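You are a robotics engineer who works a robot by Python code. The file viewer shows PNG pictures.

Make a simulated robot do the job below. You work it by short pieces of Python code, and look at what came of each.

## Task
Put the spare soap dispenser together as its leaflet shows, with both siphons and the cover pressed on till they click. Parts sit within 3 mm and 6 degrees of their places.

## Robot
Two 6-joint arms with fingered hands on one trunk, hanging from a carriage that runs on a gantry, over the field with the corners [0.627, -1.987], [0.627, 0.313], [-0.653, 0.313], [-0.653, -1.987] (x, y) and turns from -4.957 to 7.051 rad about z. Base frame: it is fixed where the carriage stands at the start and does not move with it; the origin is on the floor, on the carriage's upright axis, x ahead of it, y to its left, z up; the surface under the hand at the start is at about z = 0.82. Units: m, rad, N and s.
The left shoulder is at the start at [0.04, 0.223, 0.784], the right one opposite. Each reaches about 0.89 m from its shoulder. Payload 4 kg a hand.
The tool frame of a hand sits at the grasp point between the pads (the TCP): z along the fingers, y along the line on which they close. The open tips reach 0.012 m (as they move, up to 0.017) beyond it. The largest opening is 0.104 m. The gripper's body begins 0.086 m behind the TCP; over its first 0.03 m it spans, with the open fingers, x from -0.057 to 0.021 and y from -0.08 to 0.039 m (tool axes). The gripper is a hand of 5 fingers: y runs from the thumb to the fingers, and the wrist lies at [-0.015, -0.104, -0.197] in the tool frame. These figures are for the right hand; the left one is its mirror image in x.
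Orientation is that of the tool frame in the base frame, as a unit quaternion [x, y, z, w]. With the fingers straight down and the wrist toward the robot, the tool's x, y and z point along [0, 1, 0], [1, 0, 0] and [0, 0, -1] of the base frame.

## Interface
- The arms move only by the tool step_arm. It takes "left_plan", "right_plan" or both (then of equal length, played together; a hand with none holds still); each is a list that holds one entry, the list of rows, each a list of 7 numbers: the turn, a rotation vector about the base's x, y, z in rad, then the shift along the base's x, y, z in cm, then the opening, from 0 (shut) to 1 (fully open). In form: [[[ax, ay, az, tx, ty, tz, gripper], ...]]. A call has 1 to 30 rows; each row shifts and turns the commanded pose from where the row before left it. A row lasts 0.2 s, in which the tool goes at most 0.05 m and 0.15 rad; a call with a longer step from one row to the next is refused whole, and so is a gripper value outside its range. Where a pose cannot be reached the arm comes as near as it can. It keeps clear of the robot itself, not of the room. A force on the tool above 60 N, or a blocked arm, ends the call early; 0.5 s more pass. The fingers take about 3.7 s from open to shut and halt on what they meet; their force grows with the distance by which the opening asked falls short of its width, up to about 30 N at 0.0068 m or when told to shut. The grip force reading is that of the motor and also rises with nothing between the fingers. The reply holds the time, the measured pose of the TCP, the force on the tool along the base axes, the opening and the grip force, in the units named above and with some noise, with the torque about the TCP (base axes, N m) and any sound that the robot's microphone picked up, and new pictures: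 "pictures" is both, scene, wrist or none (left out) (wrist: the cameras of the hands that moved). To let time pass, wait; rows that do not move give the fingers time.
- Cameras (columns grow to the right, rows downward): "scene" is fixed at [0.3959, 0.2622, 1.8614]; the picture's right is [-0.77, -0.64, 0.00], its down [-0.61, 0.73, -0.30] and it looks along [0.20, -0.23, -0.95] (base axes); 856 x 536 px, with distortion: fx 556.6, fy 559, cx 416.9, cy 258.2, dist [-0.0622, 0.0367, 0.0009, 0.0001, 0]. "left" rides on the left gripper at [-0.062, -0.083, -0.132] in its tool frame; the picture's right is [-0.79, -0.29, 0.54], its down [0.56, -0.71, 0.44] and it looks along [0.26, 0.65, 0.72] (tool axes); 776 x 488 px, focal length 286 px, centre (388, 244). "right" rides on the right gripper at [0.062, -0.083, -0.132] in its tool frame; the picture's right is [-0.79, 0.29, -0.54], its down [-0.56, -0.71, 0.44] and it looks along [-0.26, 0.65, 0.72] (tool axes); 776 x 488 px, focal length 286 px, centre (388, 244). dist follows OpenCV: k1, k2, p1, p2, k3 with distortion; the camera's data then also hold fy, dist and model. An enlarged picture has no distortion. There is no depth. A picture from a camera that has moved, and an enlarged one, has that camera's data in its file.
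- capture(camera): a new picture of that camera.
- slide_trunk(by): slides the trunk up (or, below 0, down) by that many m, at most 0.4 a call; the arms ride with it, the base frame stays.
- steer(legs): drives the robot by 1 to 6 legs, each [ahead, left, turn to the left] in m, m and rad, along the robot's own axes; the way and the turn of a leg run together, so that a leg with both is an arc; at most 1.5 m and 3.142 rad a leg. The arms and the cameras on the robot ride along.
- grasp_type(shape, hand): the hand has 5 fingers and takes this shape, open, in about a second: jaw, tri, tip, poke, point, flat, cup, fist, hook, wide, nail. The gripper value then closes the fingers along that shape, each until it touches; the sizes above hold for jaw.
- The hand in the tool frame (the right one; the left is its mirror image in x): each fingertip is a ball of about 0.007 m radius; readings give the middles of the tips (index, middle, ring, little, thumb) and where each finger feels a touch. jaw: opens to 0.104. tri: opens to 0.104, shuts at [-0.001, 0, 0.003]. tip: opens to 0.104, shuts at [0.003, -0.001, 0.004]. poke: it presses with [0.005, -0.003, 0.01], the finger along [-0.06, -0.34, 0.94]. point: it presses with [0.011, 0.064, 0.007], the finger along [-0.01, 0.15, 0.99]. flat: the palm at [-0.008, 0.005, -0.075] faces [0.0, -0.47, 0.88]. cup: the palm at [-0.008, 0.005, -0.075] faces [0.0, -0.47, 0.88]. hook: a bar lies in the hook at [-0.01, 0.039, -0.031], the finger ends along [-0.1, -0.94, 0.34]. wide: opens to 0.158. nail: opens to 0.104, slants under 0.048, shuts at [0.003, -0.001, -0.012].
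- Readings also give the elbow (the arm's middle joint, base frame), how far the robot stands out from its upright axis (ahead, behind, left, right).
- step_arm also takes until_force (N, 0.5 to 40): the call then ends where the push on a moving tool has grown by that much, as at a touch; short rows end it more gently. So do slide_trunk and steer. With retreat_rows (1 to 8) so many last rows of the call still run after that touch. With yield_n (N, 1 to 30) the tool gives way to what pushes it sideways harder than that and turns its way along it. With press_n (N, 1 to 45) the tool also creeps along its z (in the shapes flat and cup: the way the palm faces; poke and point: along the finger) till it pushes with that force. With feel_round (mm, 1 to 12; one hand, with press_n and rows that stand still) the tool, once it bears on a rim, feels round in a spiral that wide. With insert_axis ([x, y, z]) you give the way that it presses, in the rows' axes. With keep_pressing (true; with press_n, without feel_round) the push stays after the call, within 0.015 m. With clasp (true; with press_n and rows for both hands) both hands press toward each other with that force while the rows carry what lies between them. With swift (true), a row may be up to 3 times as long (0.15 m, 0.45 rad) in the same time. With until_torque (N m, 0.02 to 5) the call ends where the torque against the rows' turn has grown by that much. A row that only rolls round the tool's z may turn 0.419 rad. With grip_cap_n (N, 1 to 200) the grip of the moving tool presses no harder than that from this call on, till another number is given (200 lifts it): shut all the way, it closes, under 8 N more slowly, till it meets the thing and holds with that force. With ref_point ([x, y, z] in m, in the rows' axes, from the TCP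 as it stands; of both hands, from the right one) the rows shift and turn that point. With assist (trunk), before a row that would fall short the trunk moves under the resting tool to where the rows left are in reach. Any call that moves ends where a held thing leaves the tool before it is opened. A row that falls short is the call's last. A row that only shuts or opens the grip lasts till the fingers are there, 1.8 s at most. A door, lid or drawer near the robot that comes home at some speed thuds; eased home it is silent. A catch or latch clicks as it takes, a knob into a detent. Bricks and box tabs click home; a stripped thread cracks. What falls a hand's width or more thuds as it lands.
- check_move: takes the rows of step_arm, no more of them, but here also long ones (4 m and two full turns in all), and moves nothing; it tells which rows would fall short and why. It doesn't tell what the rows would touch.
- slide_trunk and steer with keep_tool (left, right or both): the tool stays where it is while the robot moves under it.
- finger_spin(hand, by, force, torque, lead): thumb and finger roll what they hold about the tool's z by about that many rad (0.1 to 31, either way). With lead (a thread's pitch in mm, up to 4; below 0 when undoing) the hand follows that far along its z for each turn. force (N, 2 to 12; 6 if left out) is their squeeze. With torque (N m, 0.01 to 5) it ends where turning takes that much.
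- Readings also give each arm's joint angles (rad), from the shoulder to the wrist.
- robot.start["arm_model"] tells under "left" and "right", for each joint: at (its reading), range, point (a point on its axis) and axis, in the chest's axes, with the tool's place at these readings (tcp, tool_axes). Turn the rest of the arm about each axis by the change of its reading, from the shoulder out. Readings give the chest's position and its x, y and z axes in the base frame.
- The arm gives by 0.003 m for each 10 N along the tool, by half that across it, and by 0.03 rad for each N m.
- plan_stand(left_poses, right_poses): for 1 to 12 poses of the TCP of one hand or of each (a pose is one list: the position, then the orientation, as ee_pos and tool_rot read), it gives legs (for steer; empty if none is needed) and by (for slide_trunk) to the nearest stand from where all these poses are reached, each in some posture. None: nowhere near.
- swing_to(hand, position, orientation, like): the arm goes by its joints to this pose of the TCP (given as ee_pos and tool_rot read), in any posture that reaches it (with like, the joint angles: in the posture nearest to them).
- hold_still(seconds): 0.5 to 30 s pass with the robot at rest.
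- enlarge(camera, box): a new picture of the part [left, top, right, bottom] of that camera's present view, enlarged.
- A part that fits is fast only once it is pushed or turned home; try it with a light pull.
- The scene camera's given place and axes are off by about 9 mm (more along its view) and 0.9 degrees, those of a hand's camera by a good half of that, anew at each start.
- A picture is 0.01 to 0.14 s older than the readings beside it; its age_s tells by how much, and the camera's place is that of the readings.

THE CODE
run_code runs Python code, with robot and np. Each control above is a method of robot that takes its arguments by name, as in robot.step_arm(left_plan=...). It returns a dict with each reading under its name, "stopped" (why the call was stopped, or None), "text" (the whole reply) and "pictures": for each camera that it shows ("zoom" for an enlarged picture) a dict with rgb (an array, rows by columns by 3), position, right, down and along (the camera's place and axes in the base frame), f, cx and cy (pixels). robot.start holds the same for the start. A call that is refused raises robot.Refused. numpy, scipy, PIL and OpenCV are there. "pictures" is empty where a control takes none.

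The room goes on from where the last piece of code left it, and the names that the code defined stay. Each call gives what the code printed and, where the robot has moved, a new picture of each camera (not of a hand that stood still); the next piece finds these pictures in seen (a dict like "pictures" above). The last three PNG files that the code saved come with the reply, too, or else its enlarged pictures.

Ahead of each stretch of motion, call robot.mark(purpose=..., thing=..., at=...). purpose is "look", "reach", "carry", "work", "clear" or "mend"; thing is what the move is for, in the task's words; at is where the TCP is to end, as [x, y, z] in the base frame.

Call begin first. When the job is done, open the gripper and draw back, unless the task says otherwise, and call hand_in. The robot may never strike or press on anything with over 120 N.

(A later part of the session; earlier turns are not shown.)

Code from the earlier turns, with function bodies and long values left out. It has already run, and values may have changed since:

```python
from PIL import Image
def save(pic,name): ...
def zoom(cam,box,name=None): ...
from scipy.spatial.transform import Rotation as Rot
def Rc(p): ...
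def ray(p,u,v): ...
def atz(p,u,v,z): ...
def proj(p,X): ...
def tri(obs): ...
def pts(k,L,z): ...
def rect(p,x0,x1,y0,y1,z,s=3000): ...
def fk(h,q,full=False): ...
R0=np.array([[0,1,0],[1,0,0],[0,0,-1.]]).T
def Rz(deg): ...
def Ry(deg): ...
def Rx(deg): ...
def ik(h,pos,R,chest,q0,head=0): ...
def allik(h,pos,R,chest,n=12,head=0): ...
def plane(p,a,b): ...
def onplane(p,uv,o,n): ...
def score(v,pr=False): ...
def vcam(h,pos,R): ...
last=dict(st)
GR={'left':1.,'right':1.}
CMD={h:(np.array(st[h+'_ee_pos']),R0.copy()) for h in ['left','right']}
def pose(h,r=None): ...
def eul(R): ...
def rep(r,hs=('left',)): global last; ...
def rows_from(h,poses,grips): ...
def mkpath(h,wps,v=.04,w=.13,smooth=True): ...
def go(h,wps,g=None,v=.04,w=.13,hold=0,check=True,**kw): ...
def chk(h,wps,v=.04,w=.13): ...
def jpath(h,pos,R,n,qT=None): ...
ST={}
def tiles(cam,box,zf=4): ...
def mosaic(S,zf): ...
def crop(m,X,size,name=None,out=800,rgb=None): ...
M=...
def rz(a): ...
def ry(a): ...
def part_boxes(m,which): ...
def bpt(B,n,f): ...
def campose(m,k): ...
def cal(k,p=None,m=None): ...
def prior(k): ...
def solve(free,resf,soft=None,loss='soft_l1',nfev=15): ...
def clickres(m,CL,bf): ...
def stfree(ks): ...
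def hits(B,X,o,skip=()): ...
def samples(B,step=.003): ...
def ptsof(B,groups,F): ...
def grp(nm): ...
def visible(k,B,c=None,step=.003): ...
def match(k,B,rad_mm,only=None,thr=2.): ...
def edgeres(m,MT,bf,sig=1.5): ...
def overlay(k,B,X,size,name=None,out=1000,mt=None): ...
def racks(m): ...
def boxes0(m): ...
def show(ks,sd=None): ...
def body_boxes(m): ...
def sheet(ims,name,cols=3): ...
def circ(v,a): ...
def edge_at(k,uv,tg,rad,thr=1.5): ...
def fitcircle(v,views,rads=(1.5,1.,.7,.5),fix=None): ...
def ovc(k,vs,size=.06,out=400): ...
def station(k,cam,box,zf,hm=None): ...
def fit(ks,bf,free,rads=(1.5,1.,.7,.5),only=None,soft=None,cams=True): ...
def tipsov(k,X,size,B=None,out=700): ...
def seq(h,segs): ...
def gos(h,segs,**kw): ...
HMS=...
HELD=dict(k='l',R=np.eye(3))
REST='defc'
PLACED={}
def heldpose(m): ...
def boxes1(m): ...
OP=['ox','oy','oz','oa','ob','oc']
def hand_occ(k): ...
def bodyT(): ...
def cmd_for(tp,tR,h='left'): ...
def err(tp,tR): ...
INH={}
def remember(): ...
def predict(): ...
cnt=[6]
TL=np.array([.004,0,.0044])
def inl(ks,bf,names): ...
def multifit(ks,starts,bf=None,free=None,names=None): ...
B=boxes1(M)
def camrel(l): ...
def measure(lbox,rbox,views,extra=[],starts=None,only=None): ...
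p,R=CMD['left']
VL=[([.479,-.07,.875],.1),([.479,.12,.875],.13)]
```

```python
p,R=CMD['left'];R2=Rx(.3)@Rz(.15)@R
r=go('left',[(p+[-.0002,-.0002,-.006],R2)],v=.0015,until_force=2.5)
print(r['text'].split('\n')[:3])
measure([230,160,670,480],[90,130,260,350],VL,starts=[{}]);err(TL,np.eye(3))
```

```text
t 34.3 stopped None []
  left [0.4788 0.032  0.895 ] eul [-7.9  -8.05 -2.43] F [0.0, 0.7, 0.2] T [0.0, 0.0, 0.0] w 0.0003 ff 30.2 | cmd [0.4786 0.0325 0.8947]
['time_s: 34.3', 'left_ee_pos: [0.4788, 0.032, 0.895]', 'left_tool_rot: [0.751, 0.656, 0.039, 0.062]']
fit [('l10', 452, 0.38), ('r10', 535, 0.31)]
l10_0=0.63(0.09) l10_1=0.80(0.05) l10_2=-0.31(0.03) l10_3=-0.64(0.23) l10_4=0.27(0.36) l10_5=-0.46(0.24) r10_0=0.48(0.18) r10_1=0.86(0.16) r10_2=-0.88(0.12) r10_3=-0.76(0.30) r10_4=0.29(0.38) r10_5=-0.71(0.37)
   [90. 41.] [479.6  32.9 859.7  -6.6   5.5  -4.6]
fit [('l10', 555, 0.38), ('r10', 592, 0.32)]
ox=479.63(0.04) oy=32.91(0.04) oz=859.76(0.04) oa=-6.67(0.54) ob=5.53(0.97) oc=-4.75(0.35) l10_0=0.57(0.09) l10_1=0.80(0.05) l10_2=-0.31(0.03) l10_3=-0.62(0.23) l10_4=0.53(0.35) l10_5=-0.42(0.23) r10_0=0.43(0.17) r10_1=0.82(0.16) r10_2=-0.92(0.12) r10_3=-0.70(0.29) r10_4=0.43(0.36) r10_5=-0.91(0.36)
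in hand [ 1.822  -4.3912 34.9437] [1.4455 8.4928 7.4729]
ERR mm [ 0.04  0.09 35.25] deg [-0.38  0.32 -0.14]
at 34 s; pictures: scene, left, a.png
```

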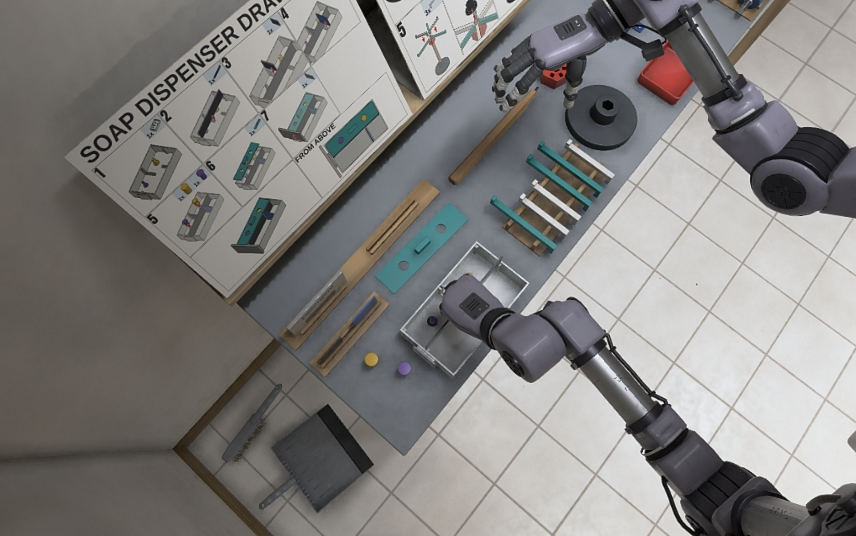

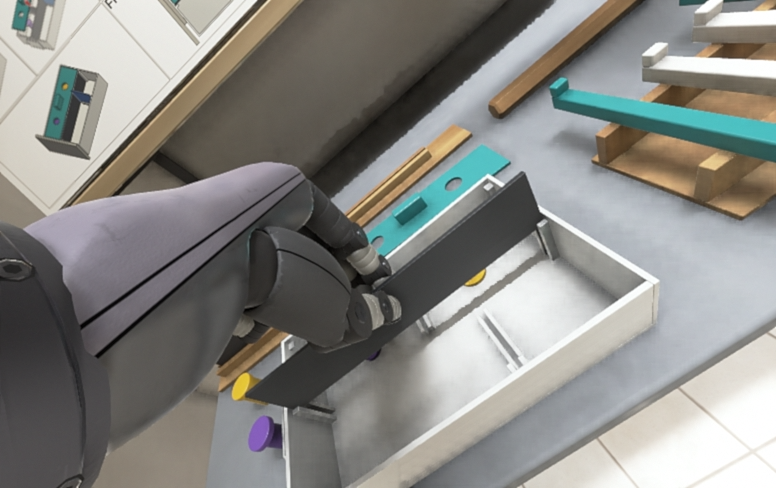

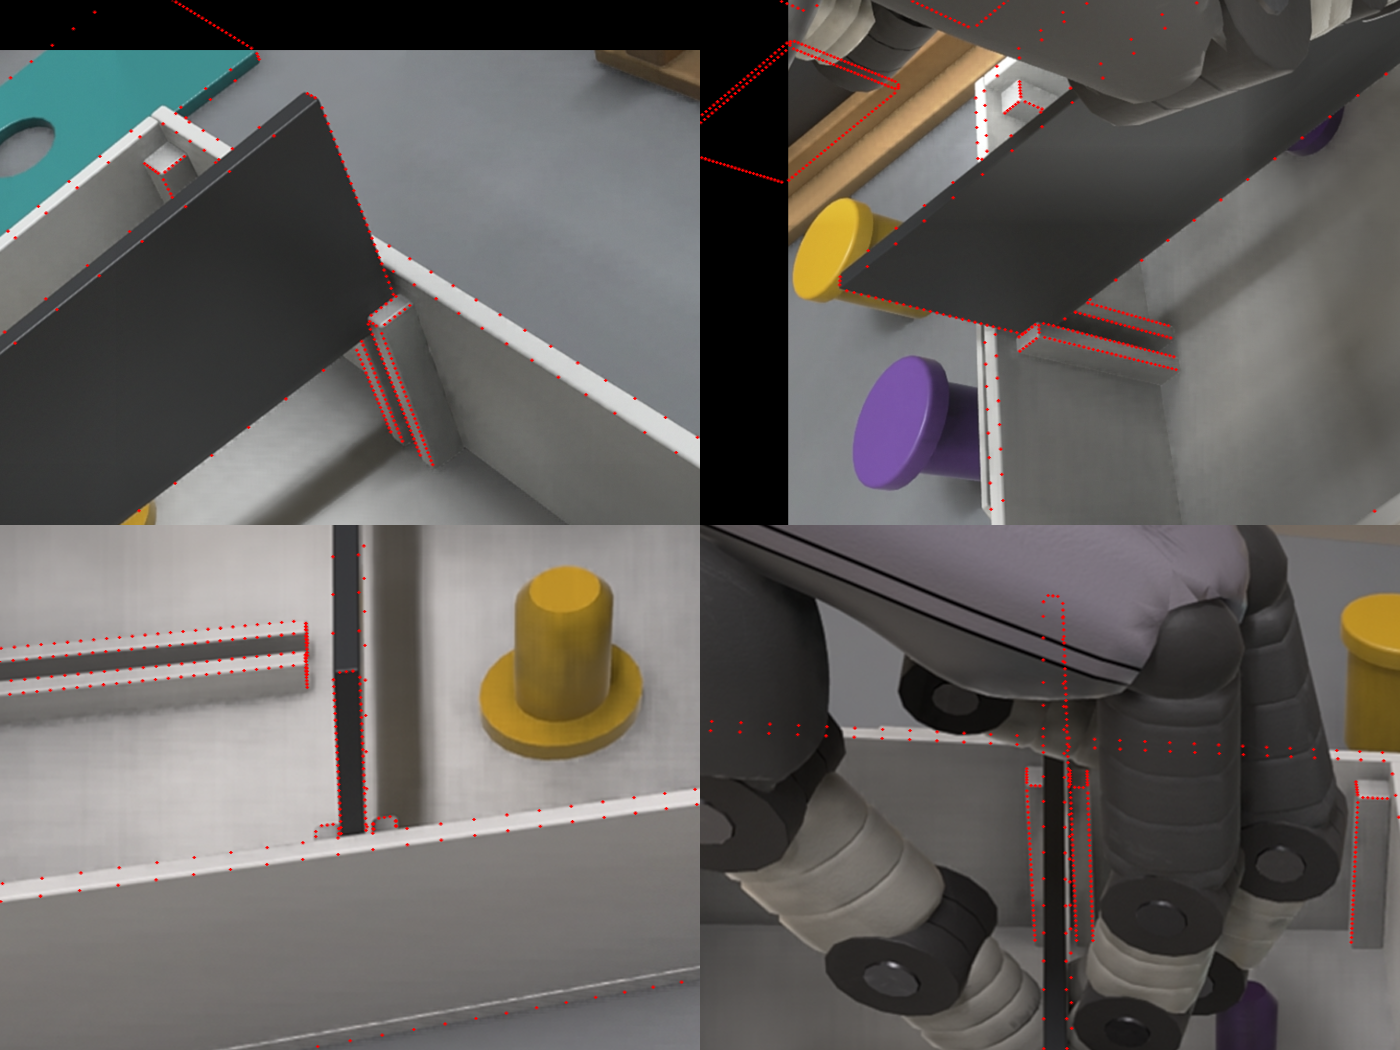

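```python
p,R=CMD['left']
r=gos('left',[(p+[.0002,0,-.032],R,.004),(p+[.0002,0,-.037],R,.0015)],until_force=5)
print(r['text'].split('\n')[:3])
measure([230,160,720,488],[90,130,260,350],VL,starts=[{}],extra=['bx','by','bth']);err(TL,np.eye(3))
```

```text
t 37.6 stopped stopped in row 13 (left hand): the force on the tool changed by as much as was asked; the commanded pose now lies on the row's line, as far along as the tool got []
  left [0.4793 0.0327 0.8601] eul [-7.89 -8.06 -2.27] F [0.7, -1.2, 0.8] T [0.05, 0.0, 0.0] w 0.0003 ff 30.1 | cmd [0.4788 0.0325 0.8577]
['time_s: 37.6', 'left_ee_pos: [0.4793, 0.0327, 0.8601]', 'left_tool_rot: [0.751, 0.656, 0.04, 0.061]']
fit [('l11', 281, 0.86), ('r11', 524, 0.32)]
bx=475.18(0.10) by=33.54(0.10) bth=-6.52(0.50) l11_0=0.34(0.15) l11_1=-1.74(0.17) l11_2=-0.61(0.09) l11_3=-7.51(0.50) l11_4=5.46(0.51) l11_5=4.84(0.42) r11_0=-0.06(0.26) r11_1=0.88(0.18) r11_2=-1.28(0.16) r11_3=-1.72(0.37) r11_4=1.01(0.44) r11_5=0.64(0.49)
   [56. 37.] [477.9  32.9 824.9   2.6  32.   -8.4]
fit [('l11', 347, 0.68), ('r11', 565, 0.3)]
ox=477.92(0.11) oy=32.88(0.12) oz=824.91(0.07) oa=2.50(0.93) ob=31.23(1.08) oc=-9.01(0.88) bx=475.17(0.10) by=33.52(0.10) bth=-6.69(0.49) l11_0=0.73(0.14) l11_1=-1.92(0.17) l11_2=-0.57(0.09) l11_3=-8.08(0.49) l11_4=4.04(0.47) l11_5=5.32(0.40) r11_0=-0.12(0.26) r11_1=0.91(0.18) r11_2=-1.33(0.17) r11_3=-1.72(0.36) r11_4=1.16(0.43) r11_5=0.74(0.47)
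in hand [ 0.6974 -6.4531 34.6171] [ 1.6902 10.0017  7.2149]
ERR mm [-1.25 -0.62  0.4 ] deg [ 0.14  1.79 -0.13]
at 38 s; pictures: scene, left, a.png
```

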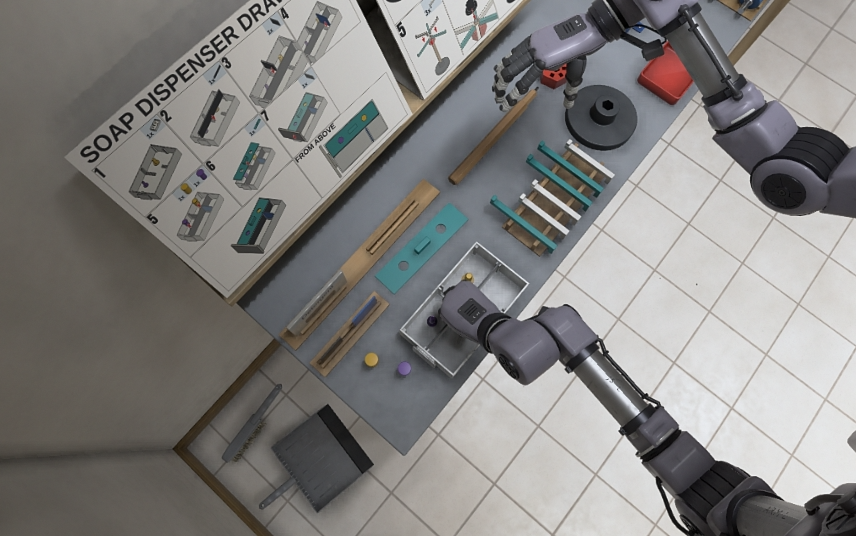

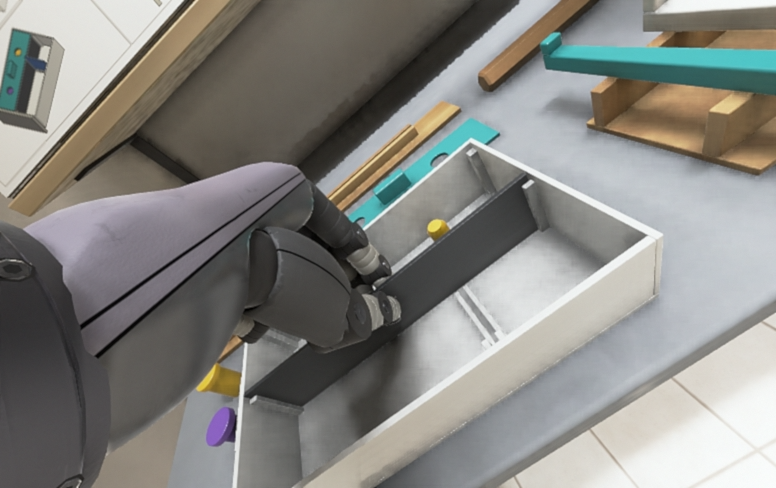

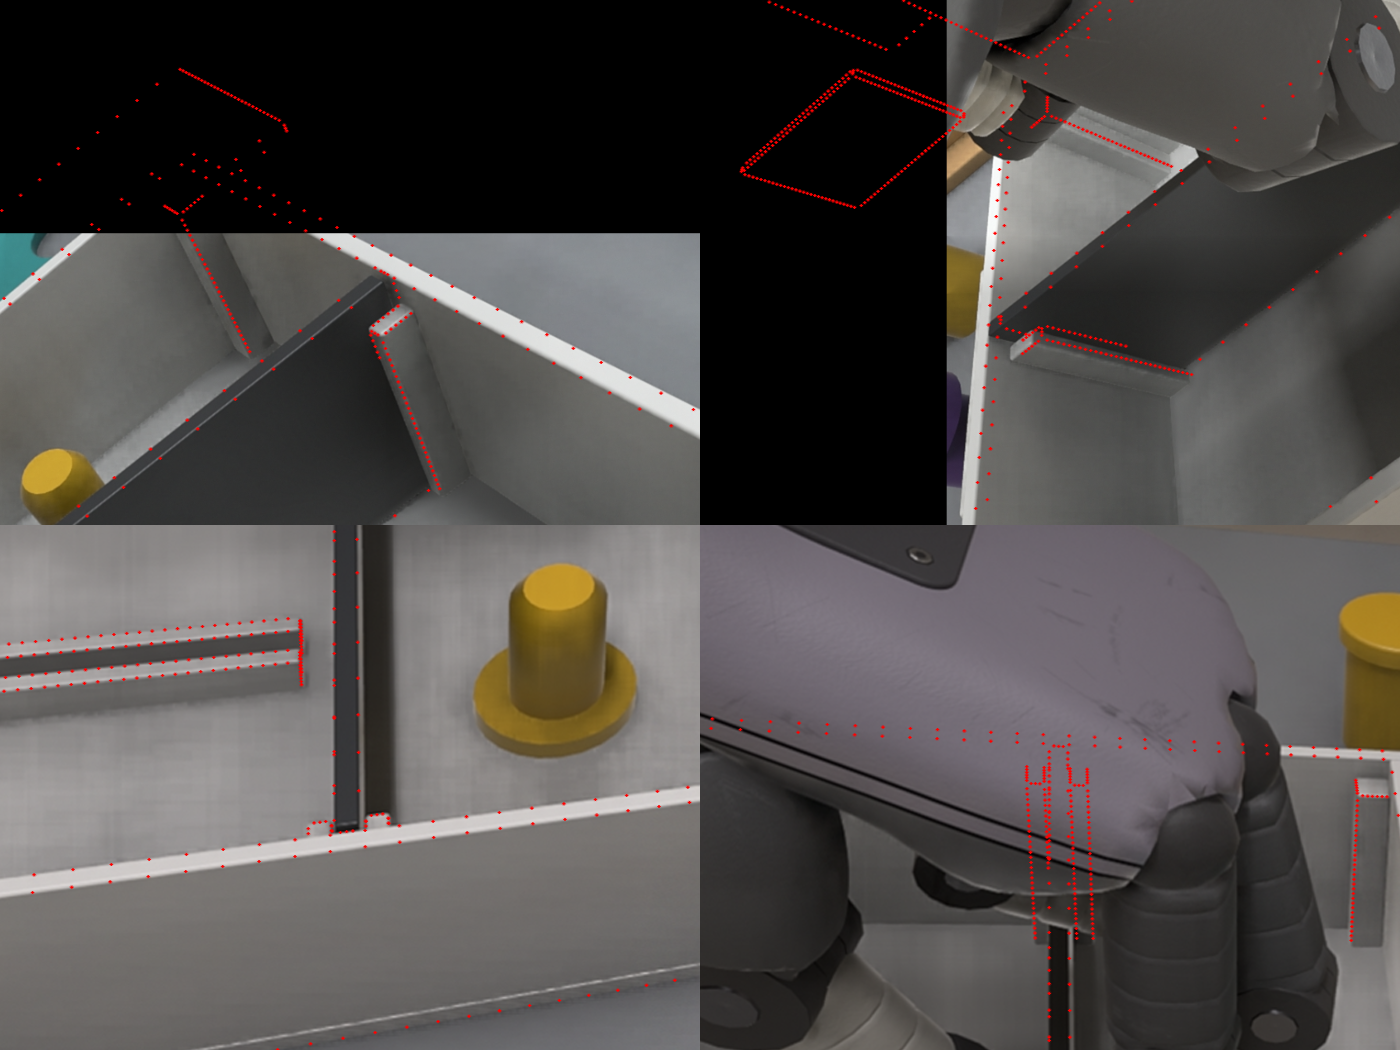

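```python
def go(h,wps,g=None,v=.04,w=.13,hold=0,grips=None,**kw):
    if g is not None: GR[h]=g
    poses=mkpath(h,wps,v,w) if wps else []
    poses+= [poses[-1] if poses else CMD[h]]*hold
    gs=[GR[h]]*len(poses)
    if grips: gs[:len(grips)]=grips
    r=robot.step_arm(**{h+'_plan':[rows_from(h,poses,gs)]},**kw)
    import re
    mm=re.search(r'row (\d+)',r['stopped'] or '')
    if mm:
        i=int(mm.group(1))-1;a=poses[i-1] if i else CMD[h];b=poses[i];d=b[0]-a[0]
        CMD[h]=(a[0]+d*((pose(h,r)[0]-a[0])@d)/max(d@d,1e-12),b[1])
    else: CMD[h]=poses[-1]
    return rep(r,(h,))
CMD['left']=(np.array([.4788,.0325,.8601]),CMD['left'][1])
PLACED['l']=(TL.copy(),np.eye(3),*part_boxes(M,'l')['l'][2:]);HELD['k']=None;INH.clear()
RG=Rot.from_rotvec(-np.radians([0,8.4,7.5])).as_matrix()@R0
GD=np.array([M['dx']-.0007,M['dy']-.0015,.8585])
robot.mark(purpose='clear',thing='long divider',at=[.479,.033,.90])
r=go('left',[],g=.2,hold=1)
p,R=CMD['left'];r=gos('left',[(p+[0,0,.035],R,.015)])
robot.mark(purpose='reach',thing='dark short divider',at=GD.tolist())
r=gos('left',[([.5,.08,.925],RG,.03),([.585,.225,.92],RG,.04),([GD[0],GD[1],.888],RG,.018)])
station('l12','left',[300,100,776,488],3);station('s12','scene',[270,170,540,390],6)
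```

```text
t 39.8 stopped None []
  left [0.4798 0.0324 0.8599] eul [-7.96 -7.96 -2.35] F [0.5, -0.1, 0.5] T [-0.01, -0.01, 0.01] w 0.021 ff 0.1 | cmd [0.4788 0.0325 0.8601]
t 40.9 stopped None []
  left [0.4783 0.0333 0.8957] eul [-7.89 -8.22 -2.28] F [-0.8, 1.1, 0.0] T [0.0, 0.02, -0.01] w 0.021 ff 0.1 | cmd [0.4788 0.0325 0.8951]
t 43.2 stopped None []
  left [0.6114 0.2469 0.8888] eul [-7.76 -8.34 -0.49] F [0.5, -0.5, 0.3] T [0.01, -0.01, 0.04] w 0.021 ff 0.1 | cmd [0.6108 0.2465 0.888 ]
at 43 s; pictures: scene, left, 277_zoom.png, 278_zoom.png, 279_zoom.png
```

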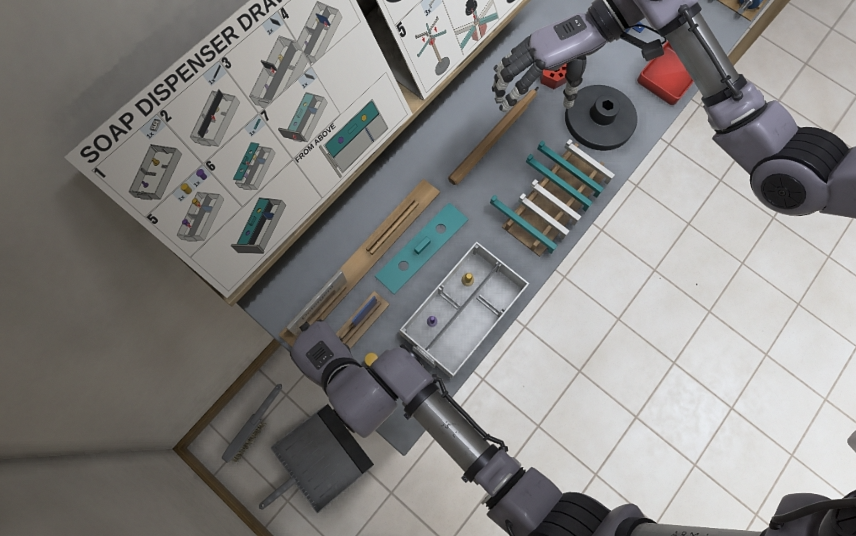

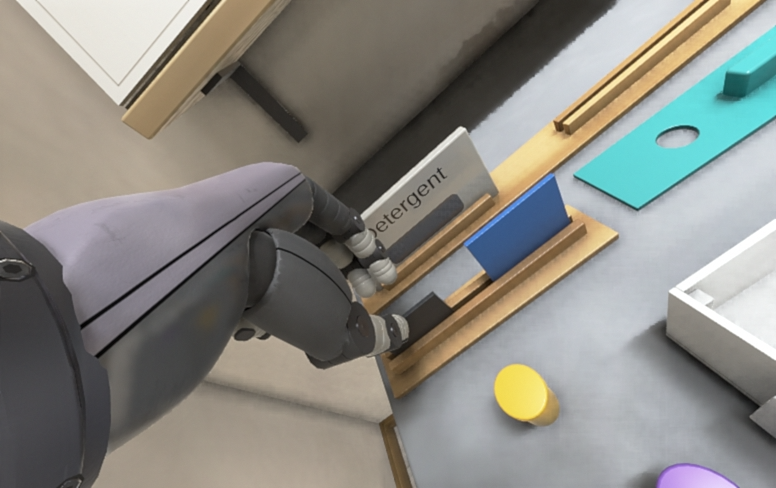

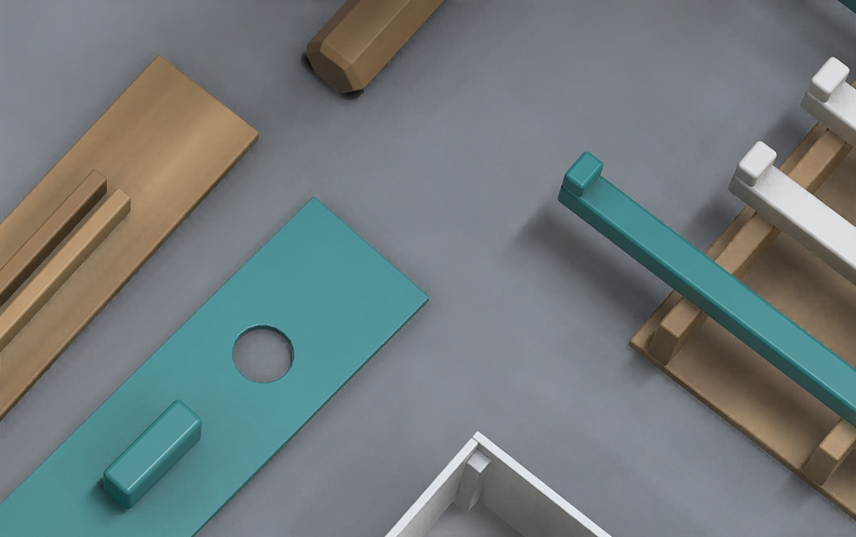

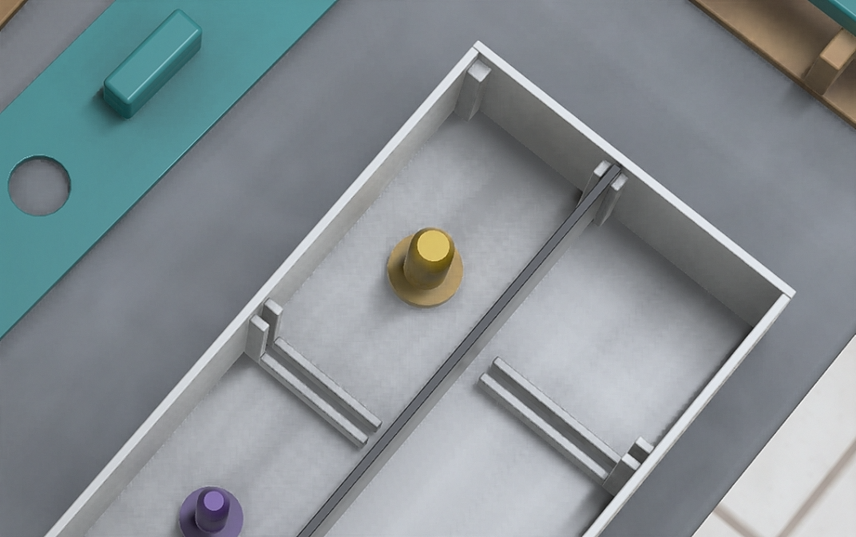

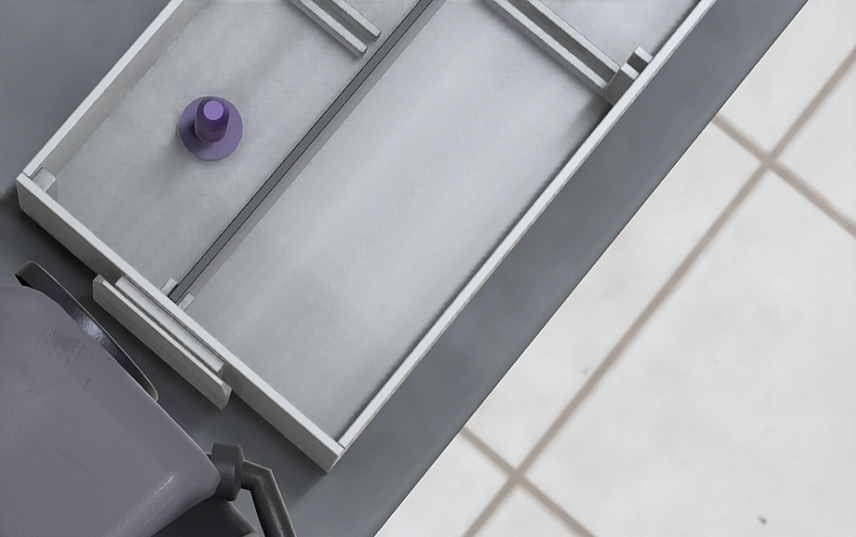

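```python
BP=['bx','by','bth']
fit(['s12'],boxes1,BP,cams=False,only=[n for n in body_boxes(M) if n[0] in 'wgrc'])
fit(['l12'],boxes1,[],(2.5,1.5,1,.6),only=['c','h','e','f','d','wxp','wyp'])
hes=[];hrs=[]
for k,S in ST.items():
    if S['cam']=='left' and 'lh' in S:
        p,R=S['lh'];hes.append(R.T@(S['pics'][0]['position']-p));hrs.append(R.T@Rc(S['pics'][0]))
print(np.array(hes)*1000);HE=(np.mean(hes,0),Rot.from_matrix(np.array(hrs)).mean().as_matrix());print(HE)
def truetcp(l):
    o,R=campose(M,l);e=np.array([M[f'left{i}'] for i in range(6)]);Rn=R@Rot.from_rotvec(-e[3:]).as_matrix();Rt=Rn@HE[1].T
    return o-Rn@e[:3]-Rt@HE[0],Rt
for k in ['l5','l6','l7','l8','l9','l10','l12']: print(k,truetcp(k)[0],ST[k]['lh'][0],eul(truetcp(k)[1]))
overlay('l12',boxes1(M),[.61,.18,.85],.25,'a.png')
```

```text
fit [('s12', 632, 0.31)]
bx=475.57(0.02) by=33.39(0.02) bth=-4.65(0.25)
fit [('l12', 336, 0.37)]
l12_0=0.67(0.10) l12_1=0.06(0.07) l12_2=0.74(0.06) l12_3=0.66(0.36) l12_4=0.50(0.48) l12_5=-0.26(0.27)
[[ -62.1     -84.6285 -131.4399]
 [ -60.5124  -82.9373 -132.8388]
 [ -62.3028  -83.0361 -131.7839]
 [ -61.3568  -83.4105 -132.5664]
 [ -62.1096  -81.0357 -132.7062]
 [ -61.2121  -82.0527 -132.1677]
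 [ -59.4481  -84.222  -132.8687]
 [ -61.6507  -82.8713 -131.7953]]
(array([-0.0613, -0.083 , -0.1323]), array([[-0.7888,  0.5579,  0.2578],
       [-0.2884, -0.7063,  0.6465],
       [ 0.5428,  0.4356,  0.7181]]))
l5 [ 0.6892 -0.0106  0.8968] [ 0.6892 -0.0078  0.8975] [-0.0502 -0.2532 -0.061 ]
l6 [0.4778 0.0313 0.9144] [0.4786 0.0321 0.9148] [-0.0163 -0.2552 -0.0204]
l7 [0.48   0.0324 0.9062] [0.4799 0.0333 0.9068] [-8.4437 -7.9611 -2.3733]
l8 [0.4779 0.0321 0.9008] [0.4793 0.0324 0.9018] [-8.4824 -7.9123 -2.4006]
l9 [0.4795 0.032  0.9006] [0.4777 0.0322 0.9012] [-8.0037 -7.9849 -2.3259]
l10 [0.4788 0.0322 0.8944] [0.4788 0.032  0.895 ] [-7.9659 -7.9572 -2.3087]
l12 [0.6119 0.246  0.8874] [0.6114 0.2469 0.8888] [-7.6936 -8.3741 -0.625 ]
at 43 s; pictures: a.png
```

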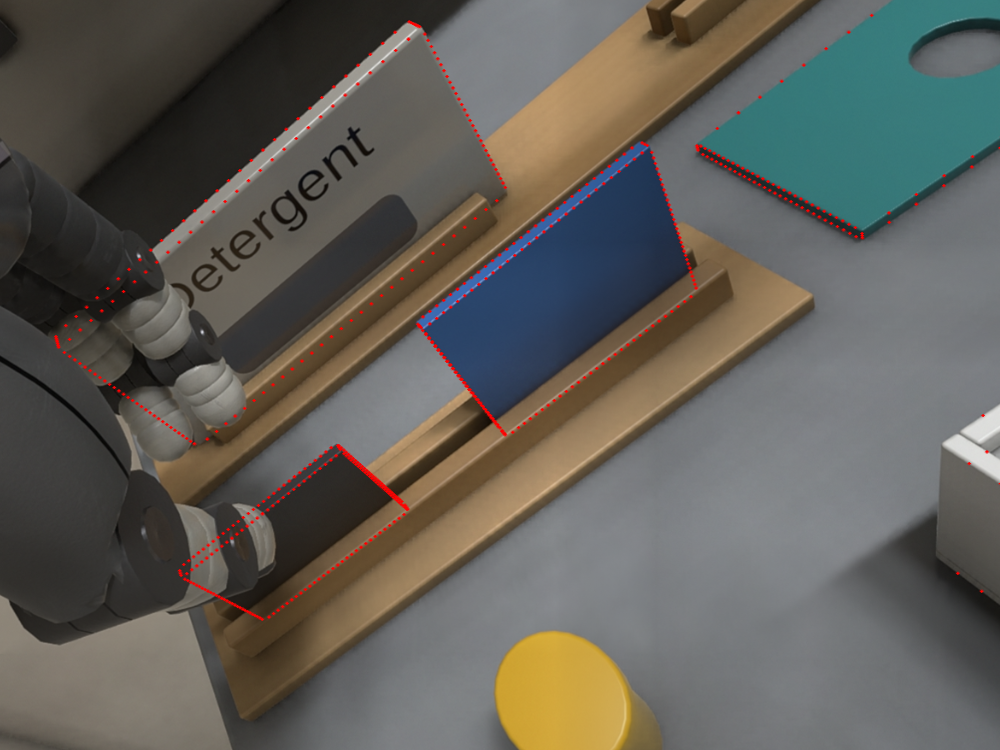

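```python
GD=np.array([.6105,.2468,.8588])
r=go('left',[(GD,RG)],g=.14,v=.01)
r=go('left',[],g=0.,hold=3);print(r['left_fingertips'],r['left_touch'])
R9=Rz(-90.15)@RG
segs=[(GD+[0,0,.02],RG,.007),([.595,.235,.915],Rz(-10)@RG,.02),([.55,.15,.93],Rz(-50)@RG,.03),([.512,.05,.92],Rz(-87)@RG,.03),([.5066,.0342,.9075],R9,.012)]
chk('left',seq('left',segs),.0499,.1499)
```

```text
t 44.3 stopped None []
  left [0.6097 0.2466 0.8596] eul [-7.76 -8.43 -0.41] F [0.2, 0.1, 0.2] T [0.03, -0.02, 0.04] w 0.0143 ff 0.0 | cmd [0.6105 0.2468 0.8588]
t 46.1 stopped None []
  left [0.6092 0.2467 0.8594] eul [-7.59 -8.59 -0.41] F [-1.2, 0.2, -0.4] T [-0.02, 0.02, 0.0] w 0.0 ff 29.6 | cmd [0.6105 0.2468 0.8588]
[[-0.0053, 0.0062, 0.0043], [0.0098, 0.0056, 0.0027], [0.0271, -0.0054, -0.0645], [0.0424, -0.0087, -0.0675], [0.0001, -0.0052, 0.0017]] [[-0.0063, 0.0023, 0.0029], [0.0098, 0.0014, 0.0025], None, None, [0.0015, -0.0013, 0.0033]]
every row is in reach
left fingertips at the last pose, as now bent (base frame): [[0.5, 0.028, 0.906], [0.516, 0.027, 0.907], [0.535, 0.046, 0.971], [0.55, 0.048, 0.975], [0.507, 0.039, 0.906]]
at 46 s; pictures: scene, left
```

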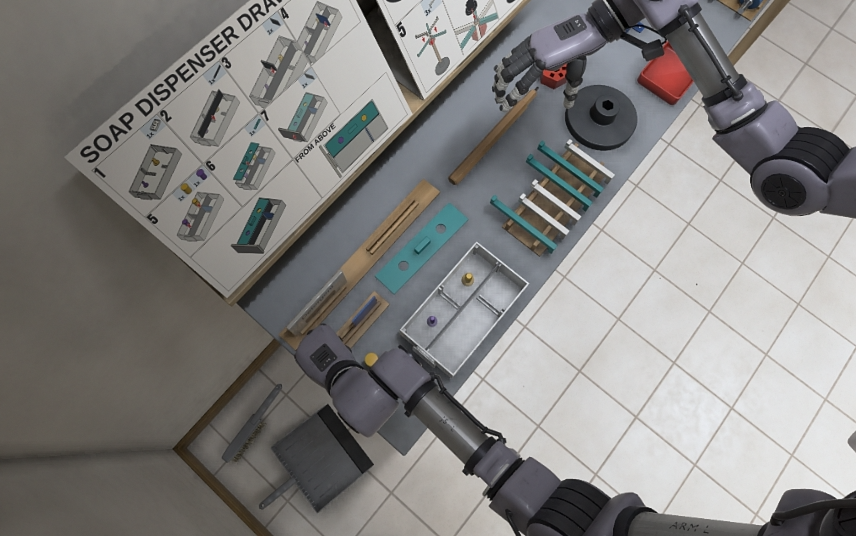

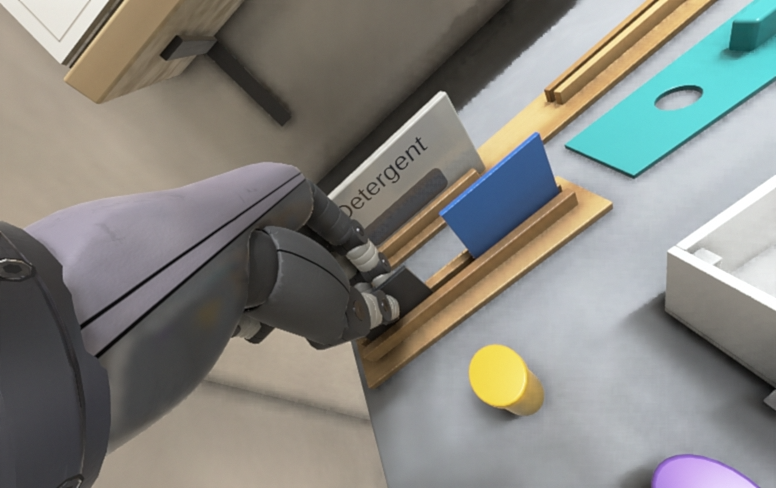

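```python
robot.mark(purpose='carry',thing='dark short divider',at=[.5066,.0342,.857])
def take(k):
    global REST
    REST=REST.replace(k,'');HELD.update(k=k,R=np.eye(3));INH.clear()
    o,R=part_boxes(M,k)[k][:2];M.update(zip(OP,[*o,*Rot.from_matrix(R).as_rotvec()]));remember()
take('d');HELD['R']=Rz(-90)
r=gos('left',segs);print(r['left_fingertips'])
cnt[0]=13;station('l13','left',[250,150,640,488],4,[HMS]);station('r13','right',[90,150,260,350],6);hand_occ('r13');predict()
stat=[n for n in boxes1(M) if n not in 'd' and n[0] not in 't_']
fit(['l13','r13'],boxes1,[],(2.5,2,1.5,1,.6),only=stat)
B=boxes1(M);o1=overlay('l13',B,[.5,.033,.88],.15,'a.png');o2=overlay('r13',B,[.5,.033,.88],.12,'b.png')
```

```text
in hand [ 1.1346 -2.8216 32.701 ] [-0.1684  8.5237  7.3995]
t 50.4 stopped None []
  left [0.5062 0.0351 0.909 ] eul [-97.78   0.58  -8.58] F [-0.6, 0.2, 0.2] T [0.03, 0.01, -0.03] w 0.0 ff 30.6 | cmd [0.5066 0.0342 0.9075]
[[-0.0053, 0.0062, 0.0043], [0.0098, 0.0056, 0.0027], [0.0271, -0.0038, -0.0663], [0.043, -0.0075, -0.0711], [0.002, -0.0053, 0.0018]]
fit [('l13', 579, 0.42), ('r13', 569, 0.41)]
l13_0=0.64(0.09) l13_1=0.38(0.08) l13_2=0.91(0.03) l13_3=-5.66(0.35) l13_4=1.11(0.36) l13_5=-2.34(0.23) r13_0=0.86(0.17) r13_1=0.86(0.16) r13_2=-1.13(0.14) r13_3=-1.83(0.33) r13_4=-0.20(0.39) r13_5=-0.46(0.34)
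at 50 s; pictures: scene, left, a.png, b.png
```

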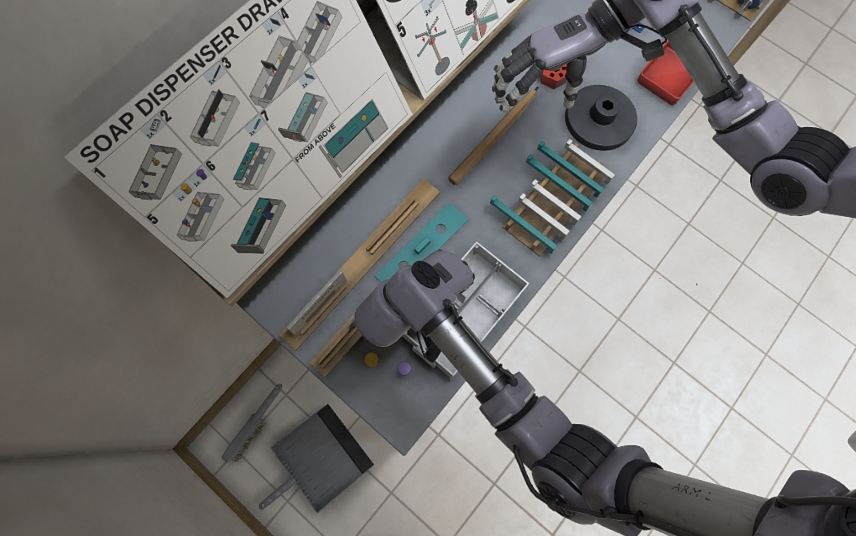

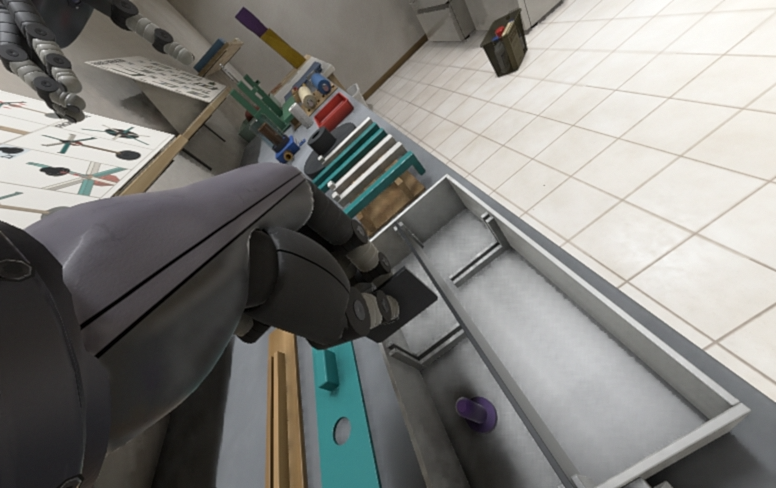

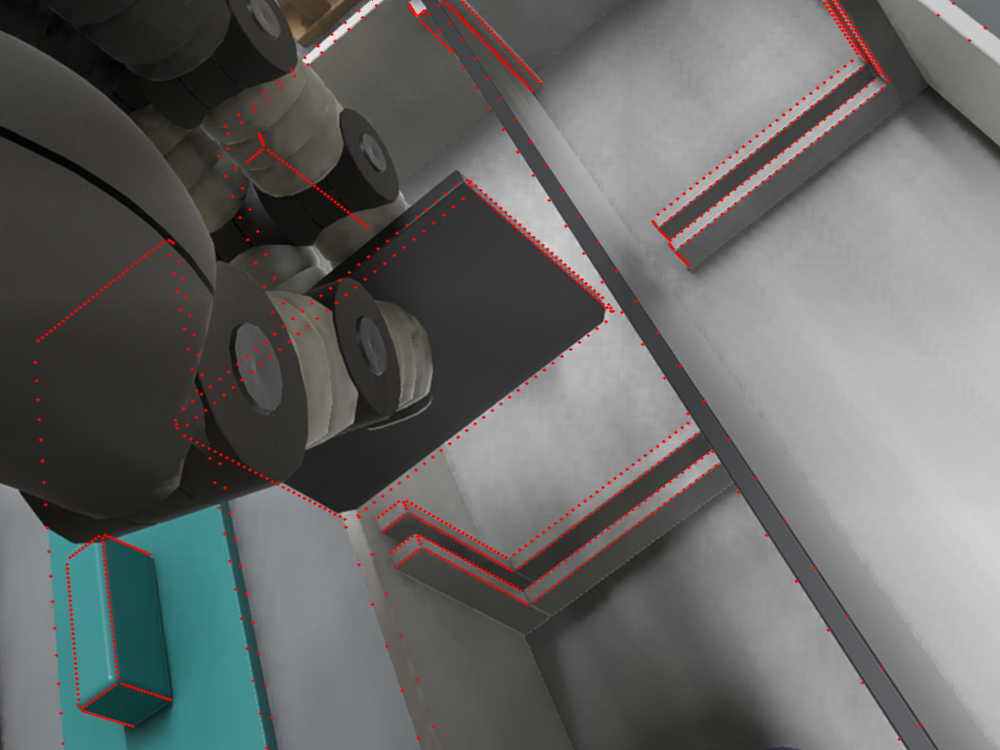

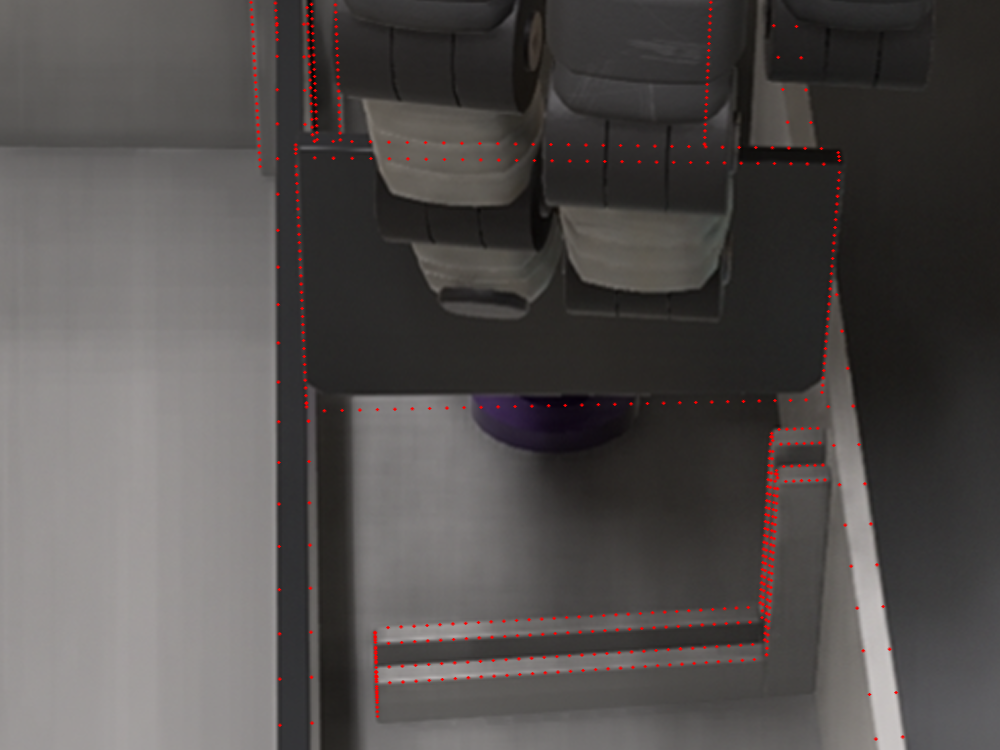

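```python
print(last['chest position'],last['right_ee_pos'])
def prior(k):
    if k[:-1]=='scene': return .007 if int(k[-1])<3 else .012
    if k[:-1] in('left','right'): return .004 if int(k[-1])<3 else .007
    if '_' in k: return .0012 if int(k[-1])<3 else .0012
    return None
def multifit(ks,starts,free=None,names=None,bf=None,rads=(1.6,1.1,.8,.5),verbose=False):
    bf=bf or boxes1;free=free or OP;names=names or list(part_boxes(M,HELD['k']))
    for k in free: M.setdefault(k,0.)
    base={k:M[k] for k in free};res=[]
    for d in starts:
        M.update(base)
        for k,v in d.items(): M[k]+=v
        for rad in rads:
            B=bf(M);MT=[t for t in (match(k,B,rad,names) for k in ks) if t]
            if MT: solve(free,lambda m:edgeres(m,MT,bf,max(1.,1.5*rad)),loss='cauchy',nfev=5)
        res.append((sum(inl(ks,bf,names)),{k:M[k] for k in free}))
    res.sort(key=lambda x:-x[0]);M.update(res[0][1]);print('  multi',ks,[(round(s),(np.array(list(d.values()))*1000).round(1).tolist()) for s,d in res[:1 if not verbose else 9]],[round(s) for s,d in res])
def star(keys,d): return [{}]+[{k:s*d} for k in keys for s in(1,-1)]
def static(): 
    names=list(part_boxes(M,HELD['k'])) if HELD['k'] else []
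    return [n for n in boxes1(M) if n not in names and n[0] not in 't_']
def fitcam(l):
    for i in range(6): M[f'{l}_{i}']=0.
    tr=[f'{l}_{i}' for i in range(3)];multifit([l],star(tr,.002),tr,static());fit([l],boxes1,[],(.7,.5),only=static())
RFIX=[M[f'r10_{i}'] for i in range(6)]
def setright(k):
    for i in range(6): M[f'{k}_{i}']=RFIX[i]
station('l13','left',[250,150,760,488],4,[HMS]);station('r13','right',[90,150,330,355],6);hand_occ('r13');setright('r13')
multifit(['r13'],star(BP[:2],.0015),BP,static());fitcam('l13')
multifit(['l13','r13'],star(OP[:3],.0015),verbose=True)
fit(['l13','r13'],boxes1,OP+BP,(.7,.5));remember()
TD=np.array([.0325,0,.0044]);err(TD,Rz(-90))
B=boxes1(M);o1=overlay('l13',B,[.5,.033,.87],.12,'a.png');o2=overlay('r13',B,[.5,.033,.87],.12,'b.png')
```

```text
[-0.0107, -0.1013, 1.4488] [0.58, -0.2441, 1.0958]
  multi ['r13'] [(687, [475.7, 33.9, -4.4])] [687, 685, 684, 546, 528]
  multi ['l13'] [(327, [1.1, 2.0, 0.8])] [327, 318, 204, 187, 181, 166, 100]
fit [('l13', 613, 0.48)]
l13_0=0.90(0.09) l13_1=0.98(0.07) l13_2=0.58(0.02) l13_3=-4.61(0.29) l13_4=0.35(0.33) l13_5=-2.40(0.23)
  multi ['l13', 'r13'] [(73, [507.5, 33.7, 877.6, 37.2, 6.1, -24.0]), (73, [507.5, 33.7, 877.6, 37.2, 6.1, -24.0]), (73, [507.5, 33.7, 877.6, 37.2, 6.1, -24.0]), (70, [507.6, 33.0, 876.6, 46.0, 9.0, -27.2]), (59, [507.8, 31.8, 875.1, -15.8, 1.3, -20.1]), (51, [507.4, 33.6, 877.6, -36.2, 5.9, -22.4]), (42, [504.7, 33.9, 877.8, -41.8, 28.9, -39.1])] [73, 73, 73, 70, 59, 51, 42]
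fit [('l13', 668, 0.42), ('r13', 1013, 0.32)]
ox=507.39(0.06) oy=33.39(0.07) oz=877.60(0.06) oa=38.35(2.50) ob=6.11(1.91) oc=-23.51(2.82) bx=475.62(0.03) by=33.57(0.06) bth=-4.61(0.27) l13_0=0.87(0.10) l13_1=0.58(0.09) l13_2=0.76(0.05) l13_3=-5.34(0.32) l13_4=0.25(0.36) l13_5=-2.50(0.29) r13_0=0.50(0.14) r13_1=1.09(0.16) r13_2=-1.02(0.12) r13_3=-0.89(0.29) r13_4=0.26(0.30) r13_5=-0.57(0.25)
in hand [ 1.0875 -3.1739 31.2936] [-0.6    10.7745  6.4882]
ERR mm [-0.73 -0.03 53.09] deg [ 2.2   0.36 -1.08]
at 50 s; pictures: a.png, b.png
```

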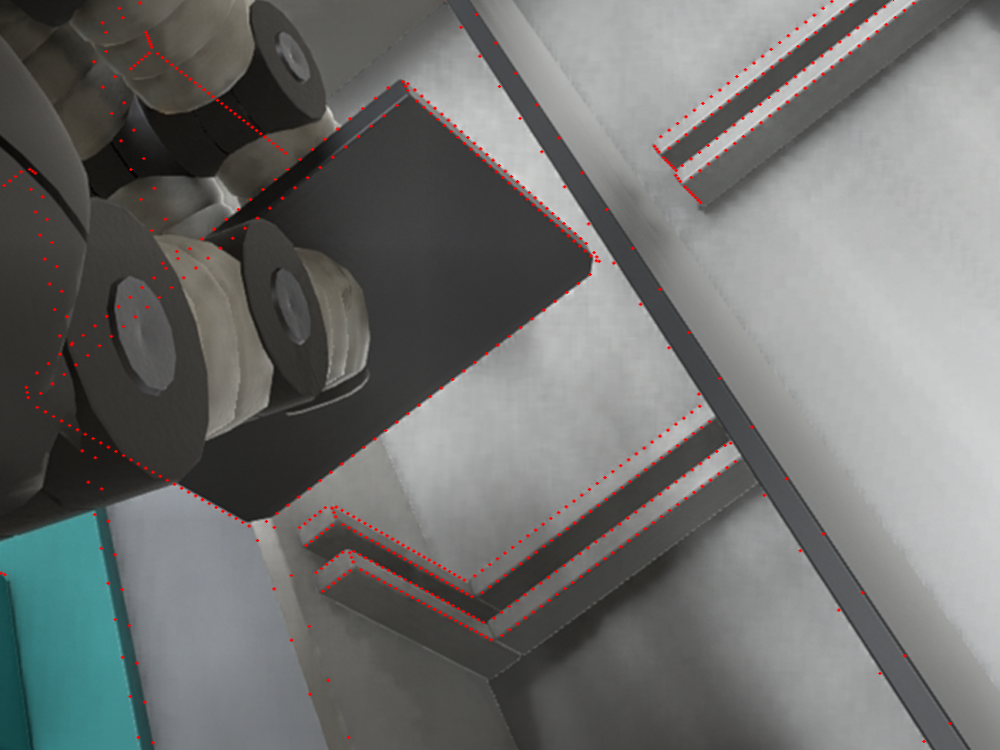

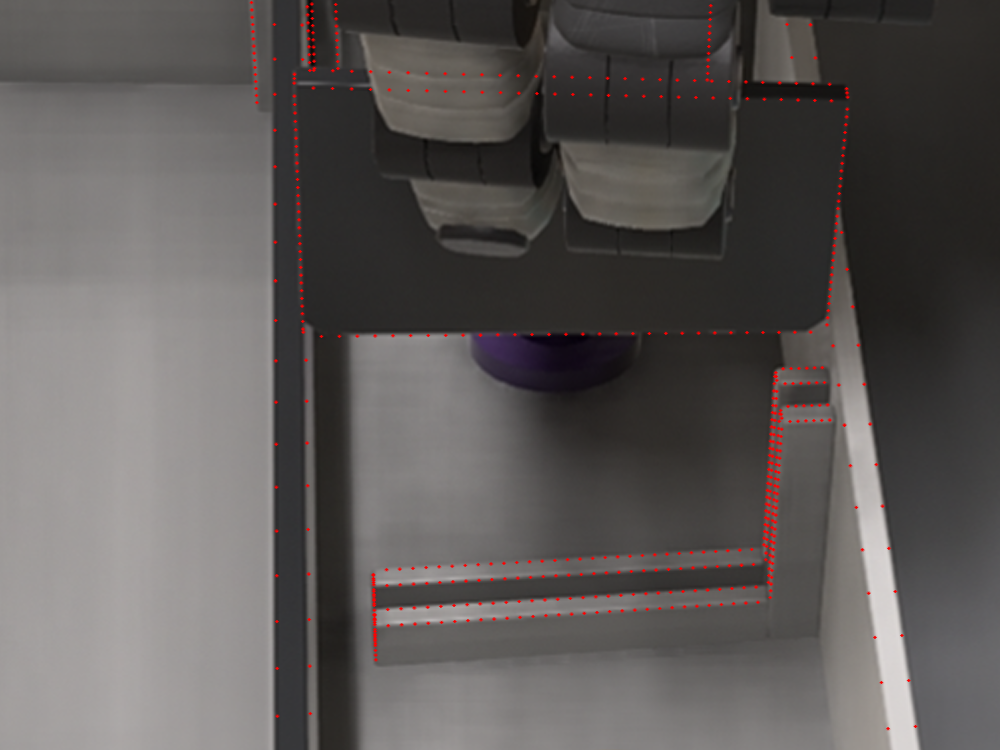

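```python
def bright(im,g=.6): return (255*(im/255.)**g).astype(np.uint8)
o1=overlay('l13',B,[.47,.06,.86],.27,None,1500);Image.fromarray(bright(o1['ov'],.8)).save('a.png')
```

```text
at 50 s; pictures: a.png
```

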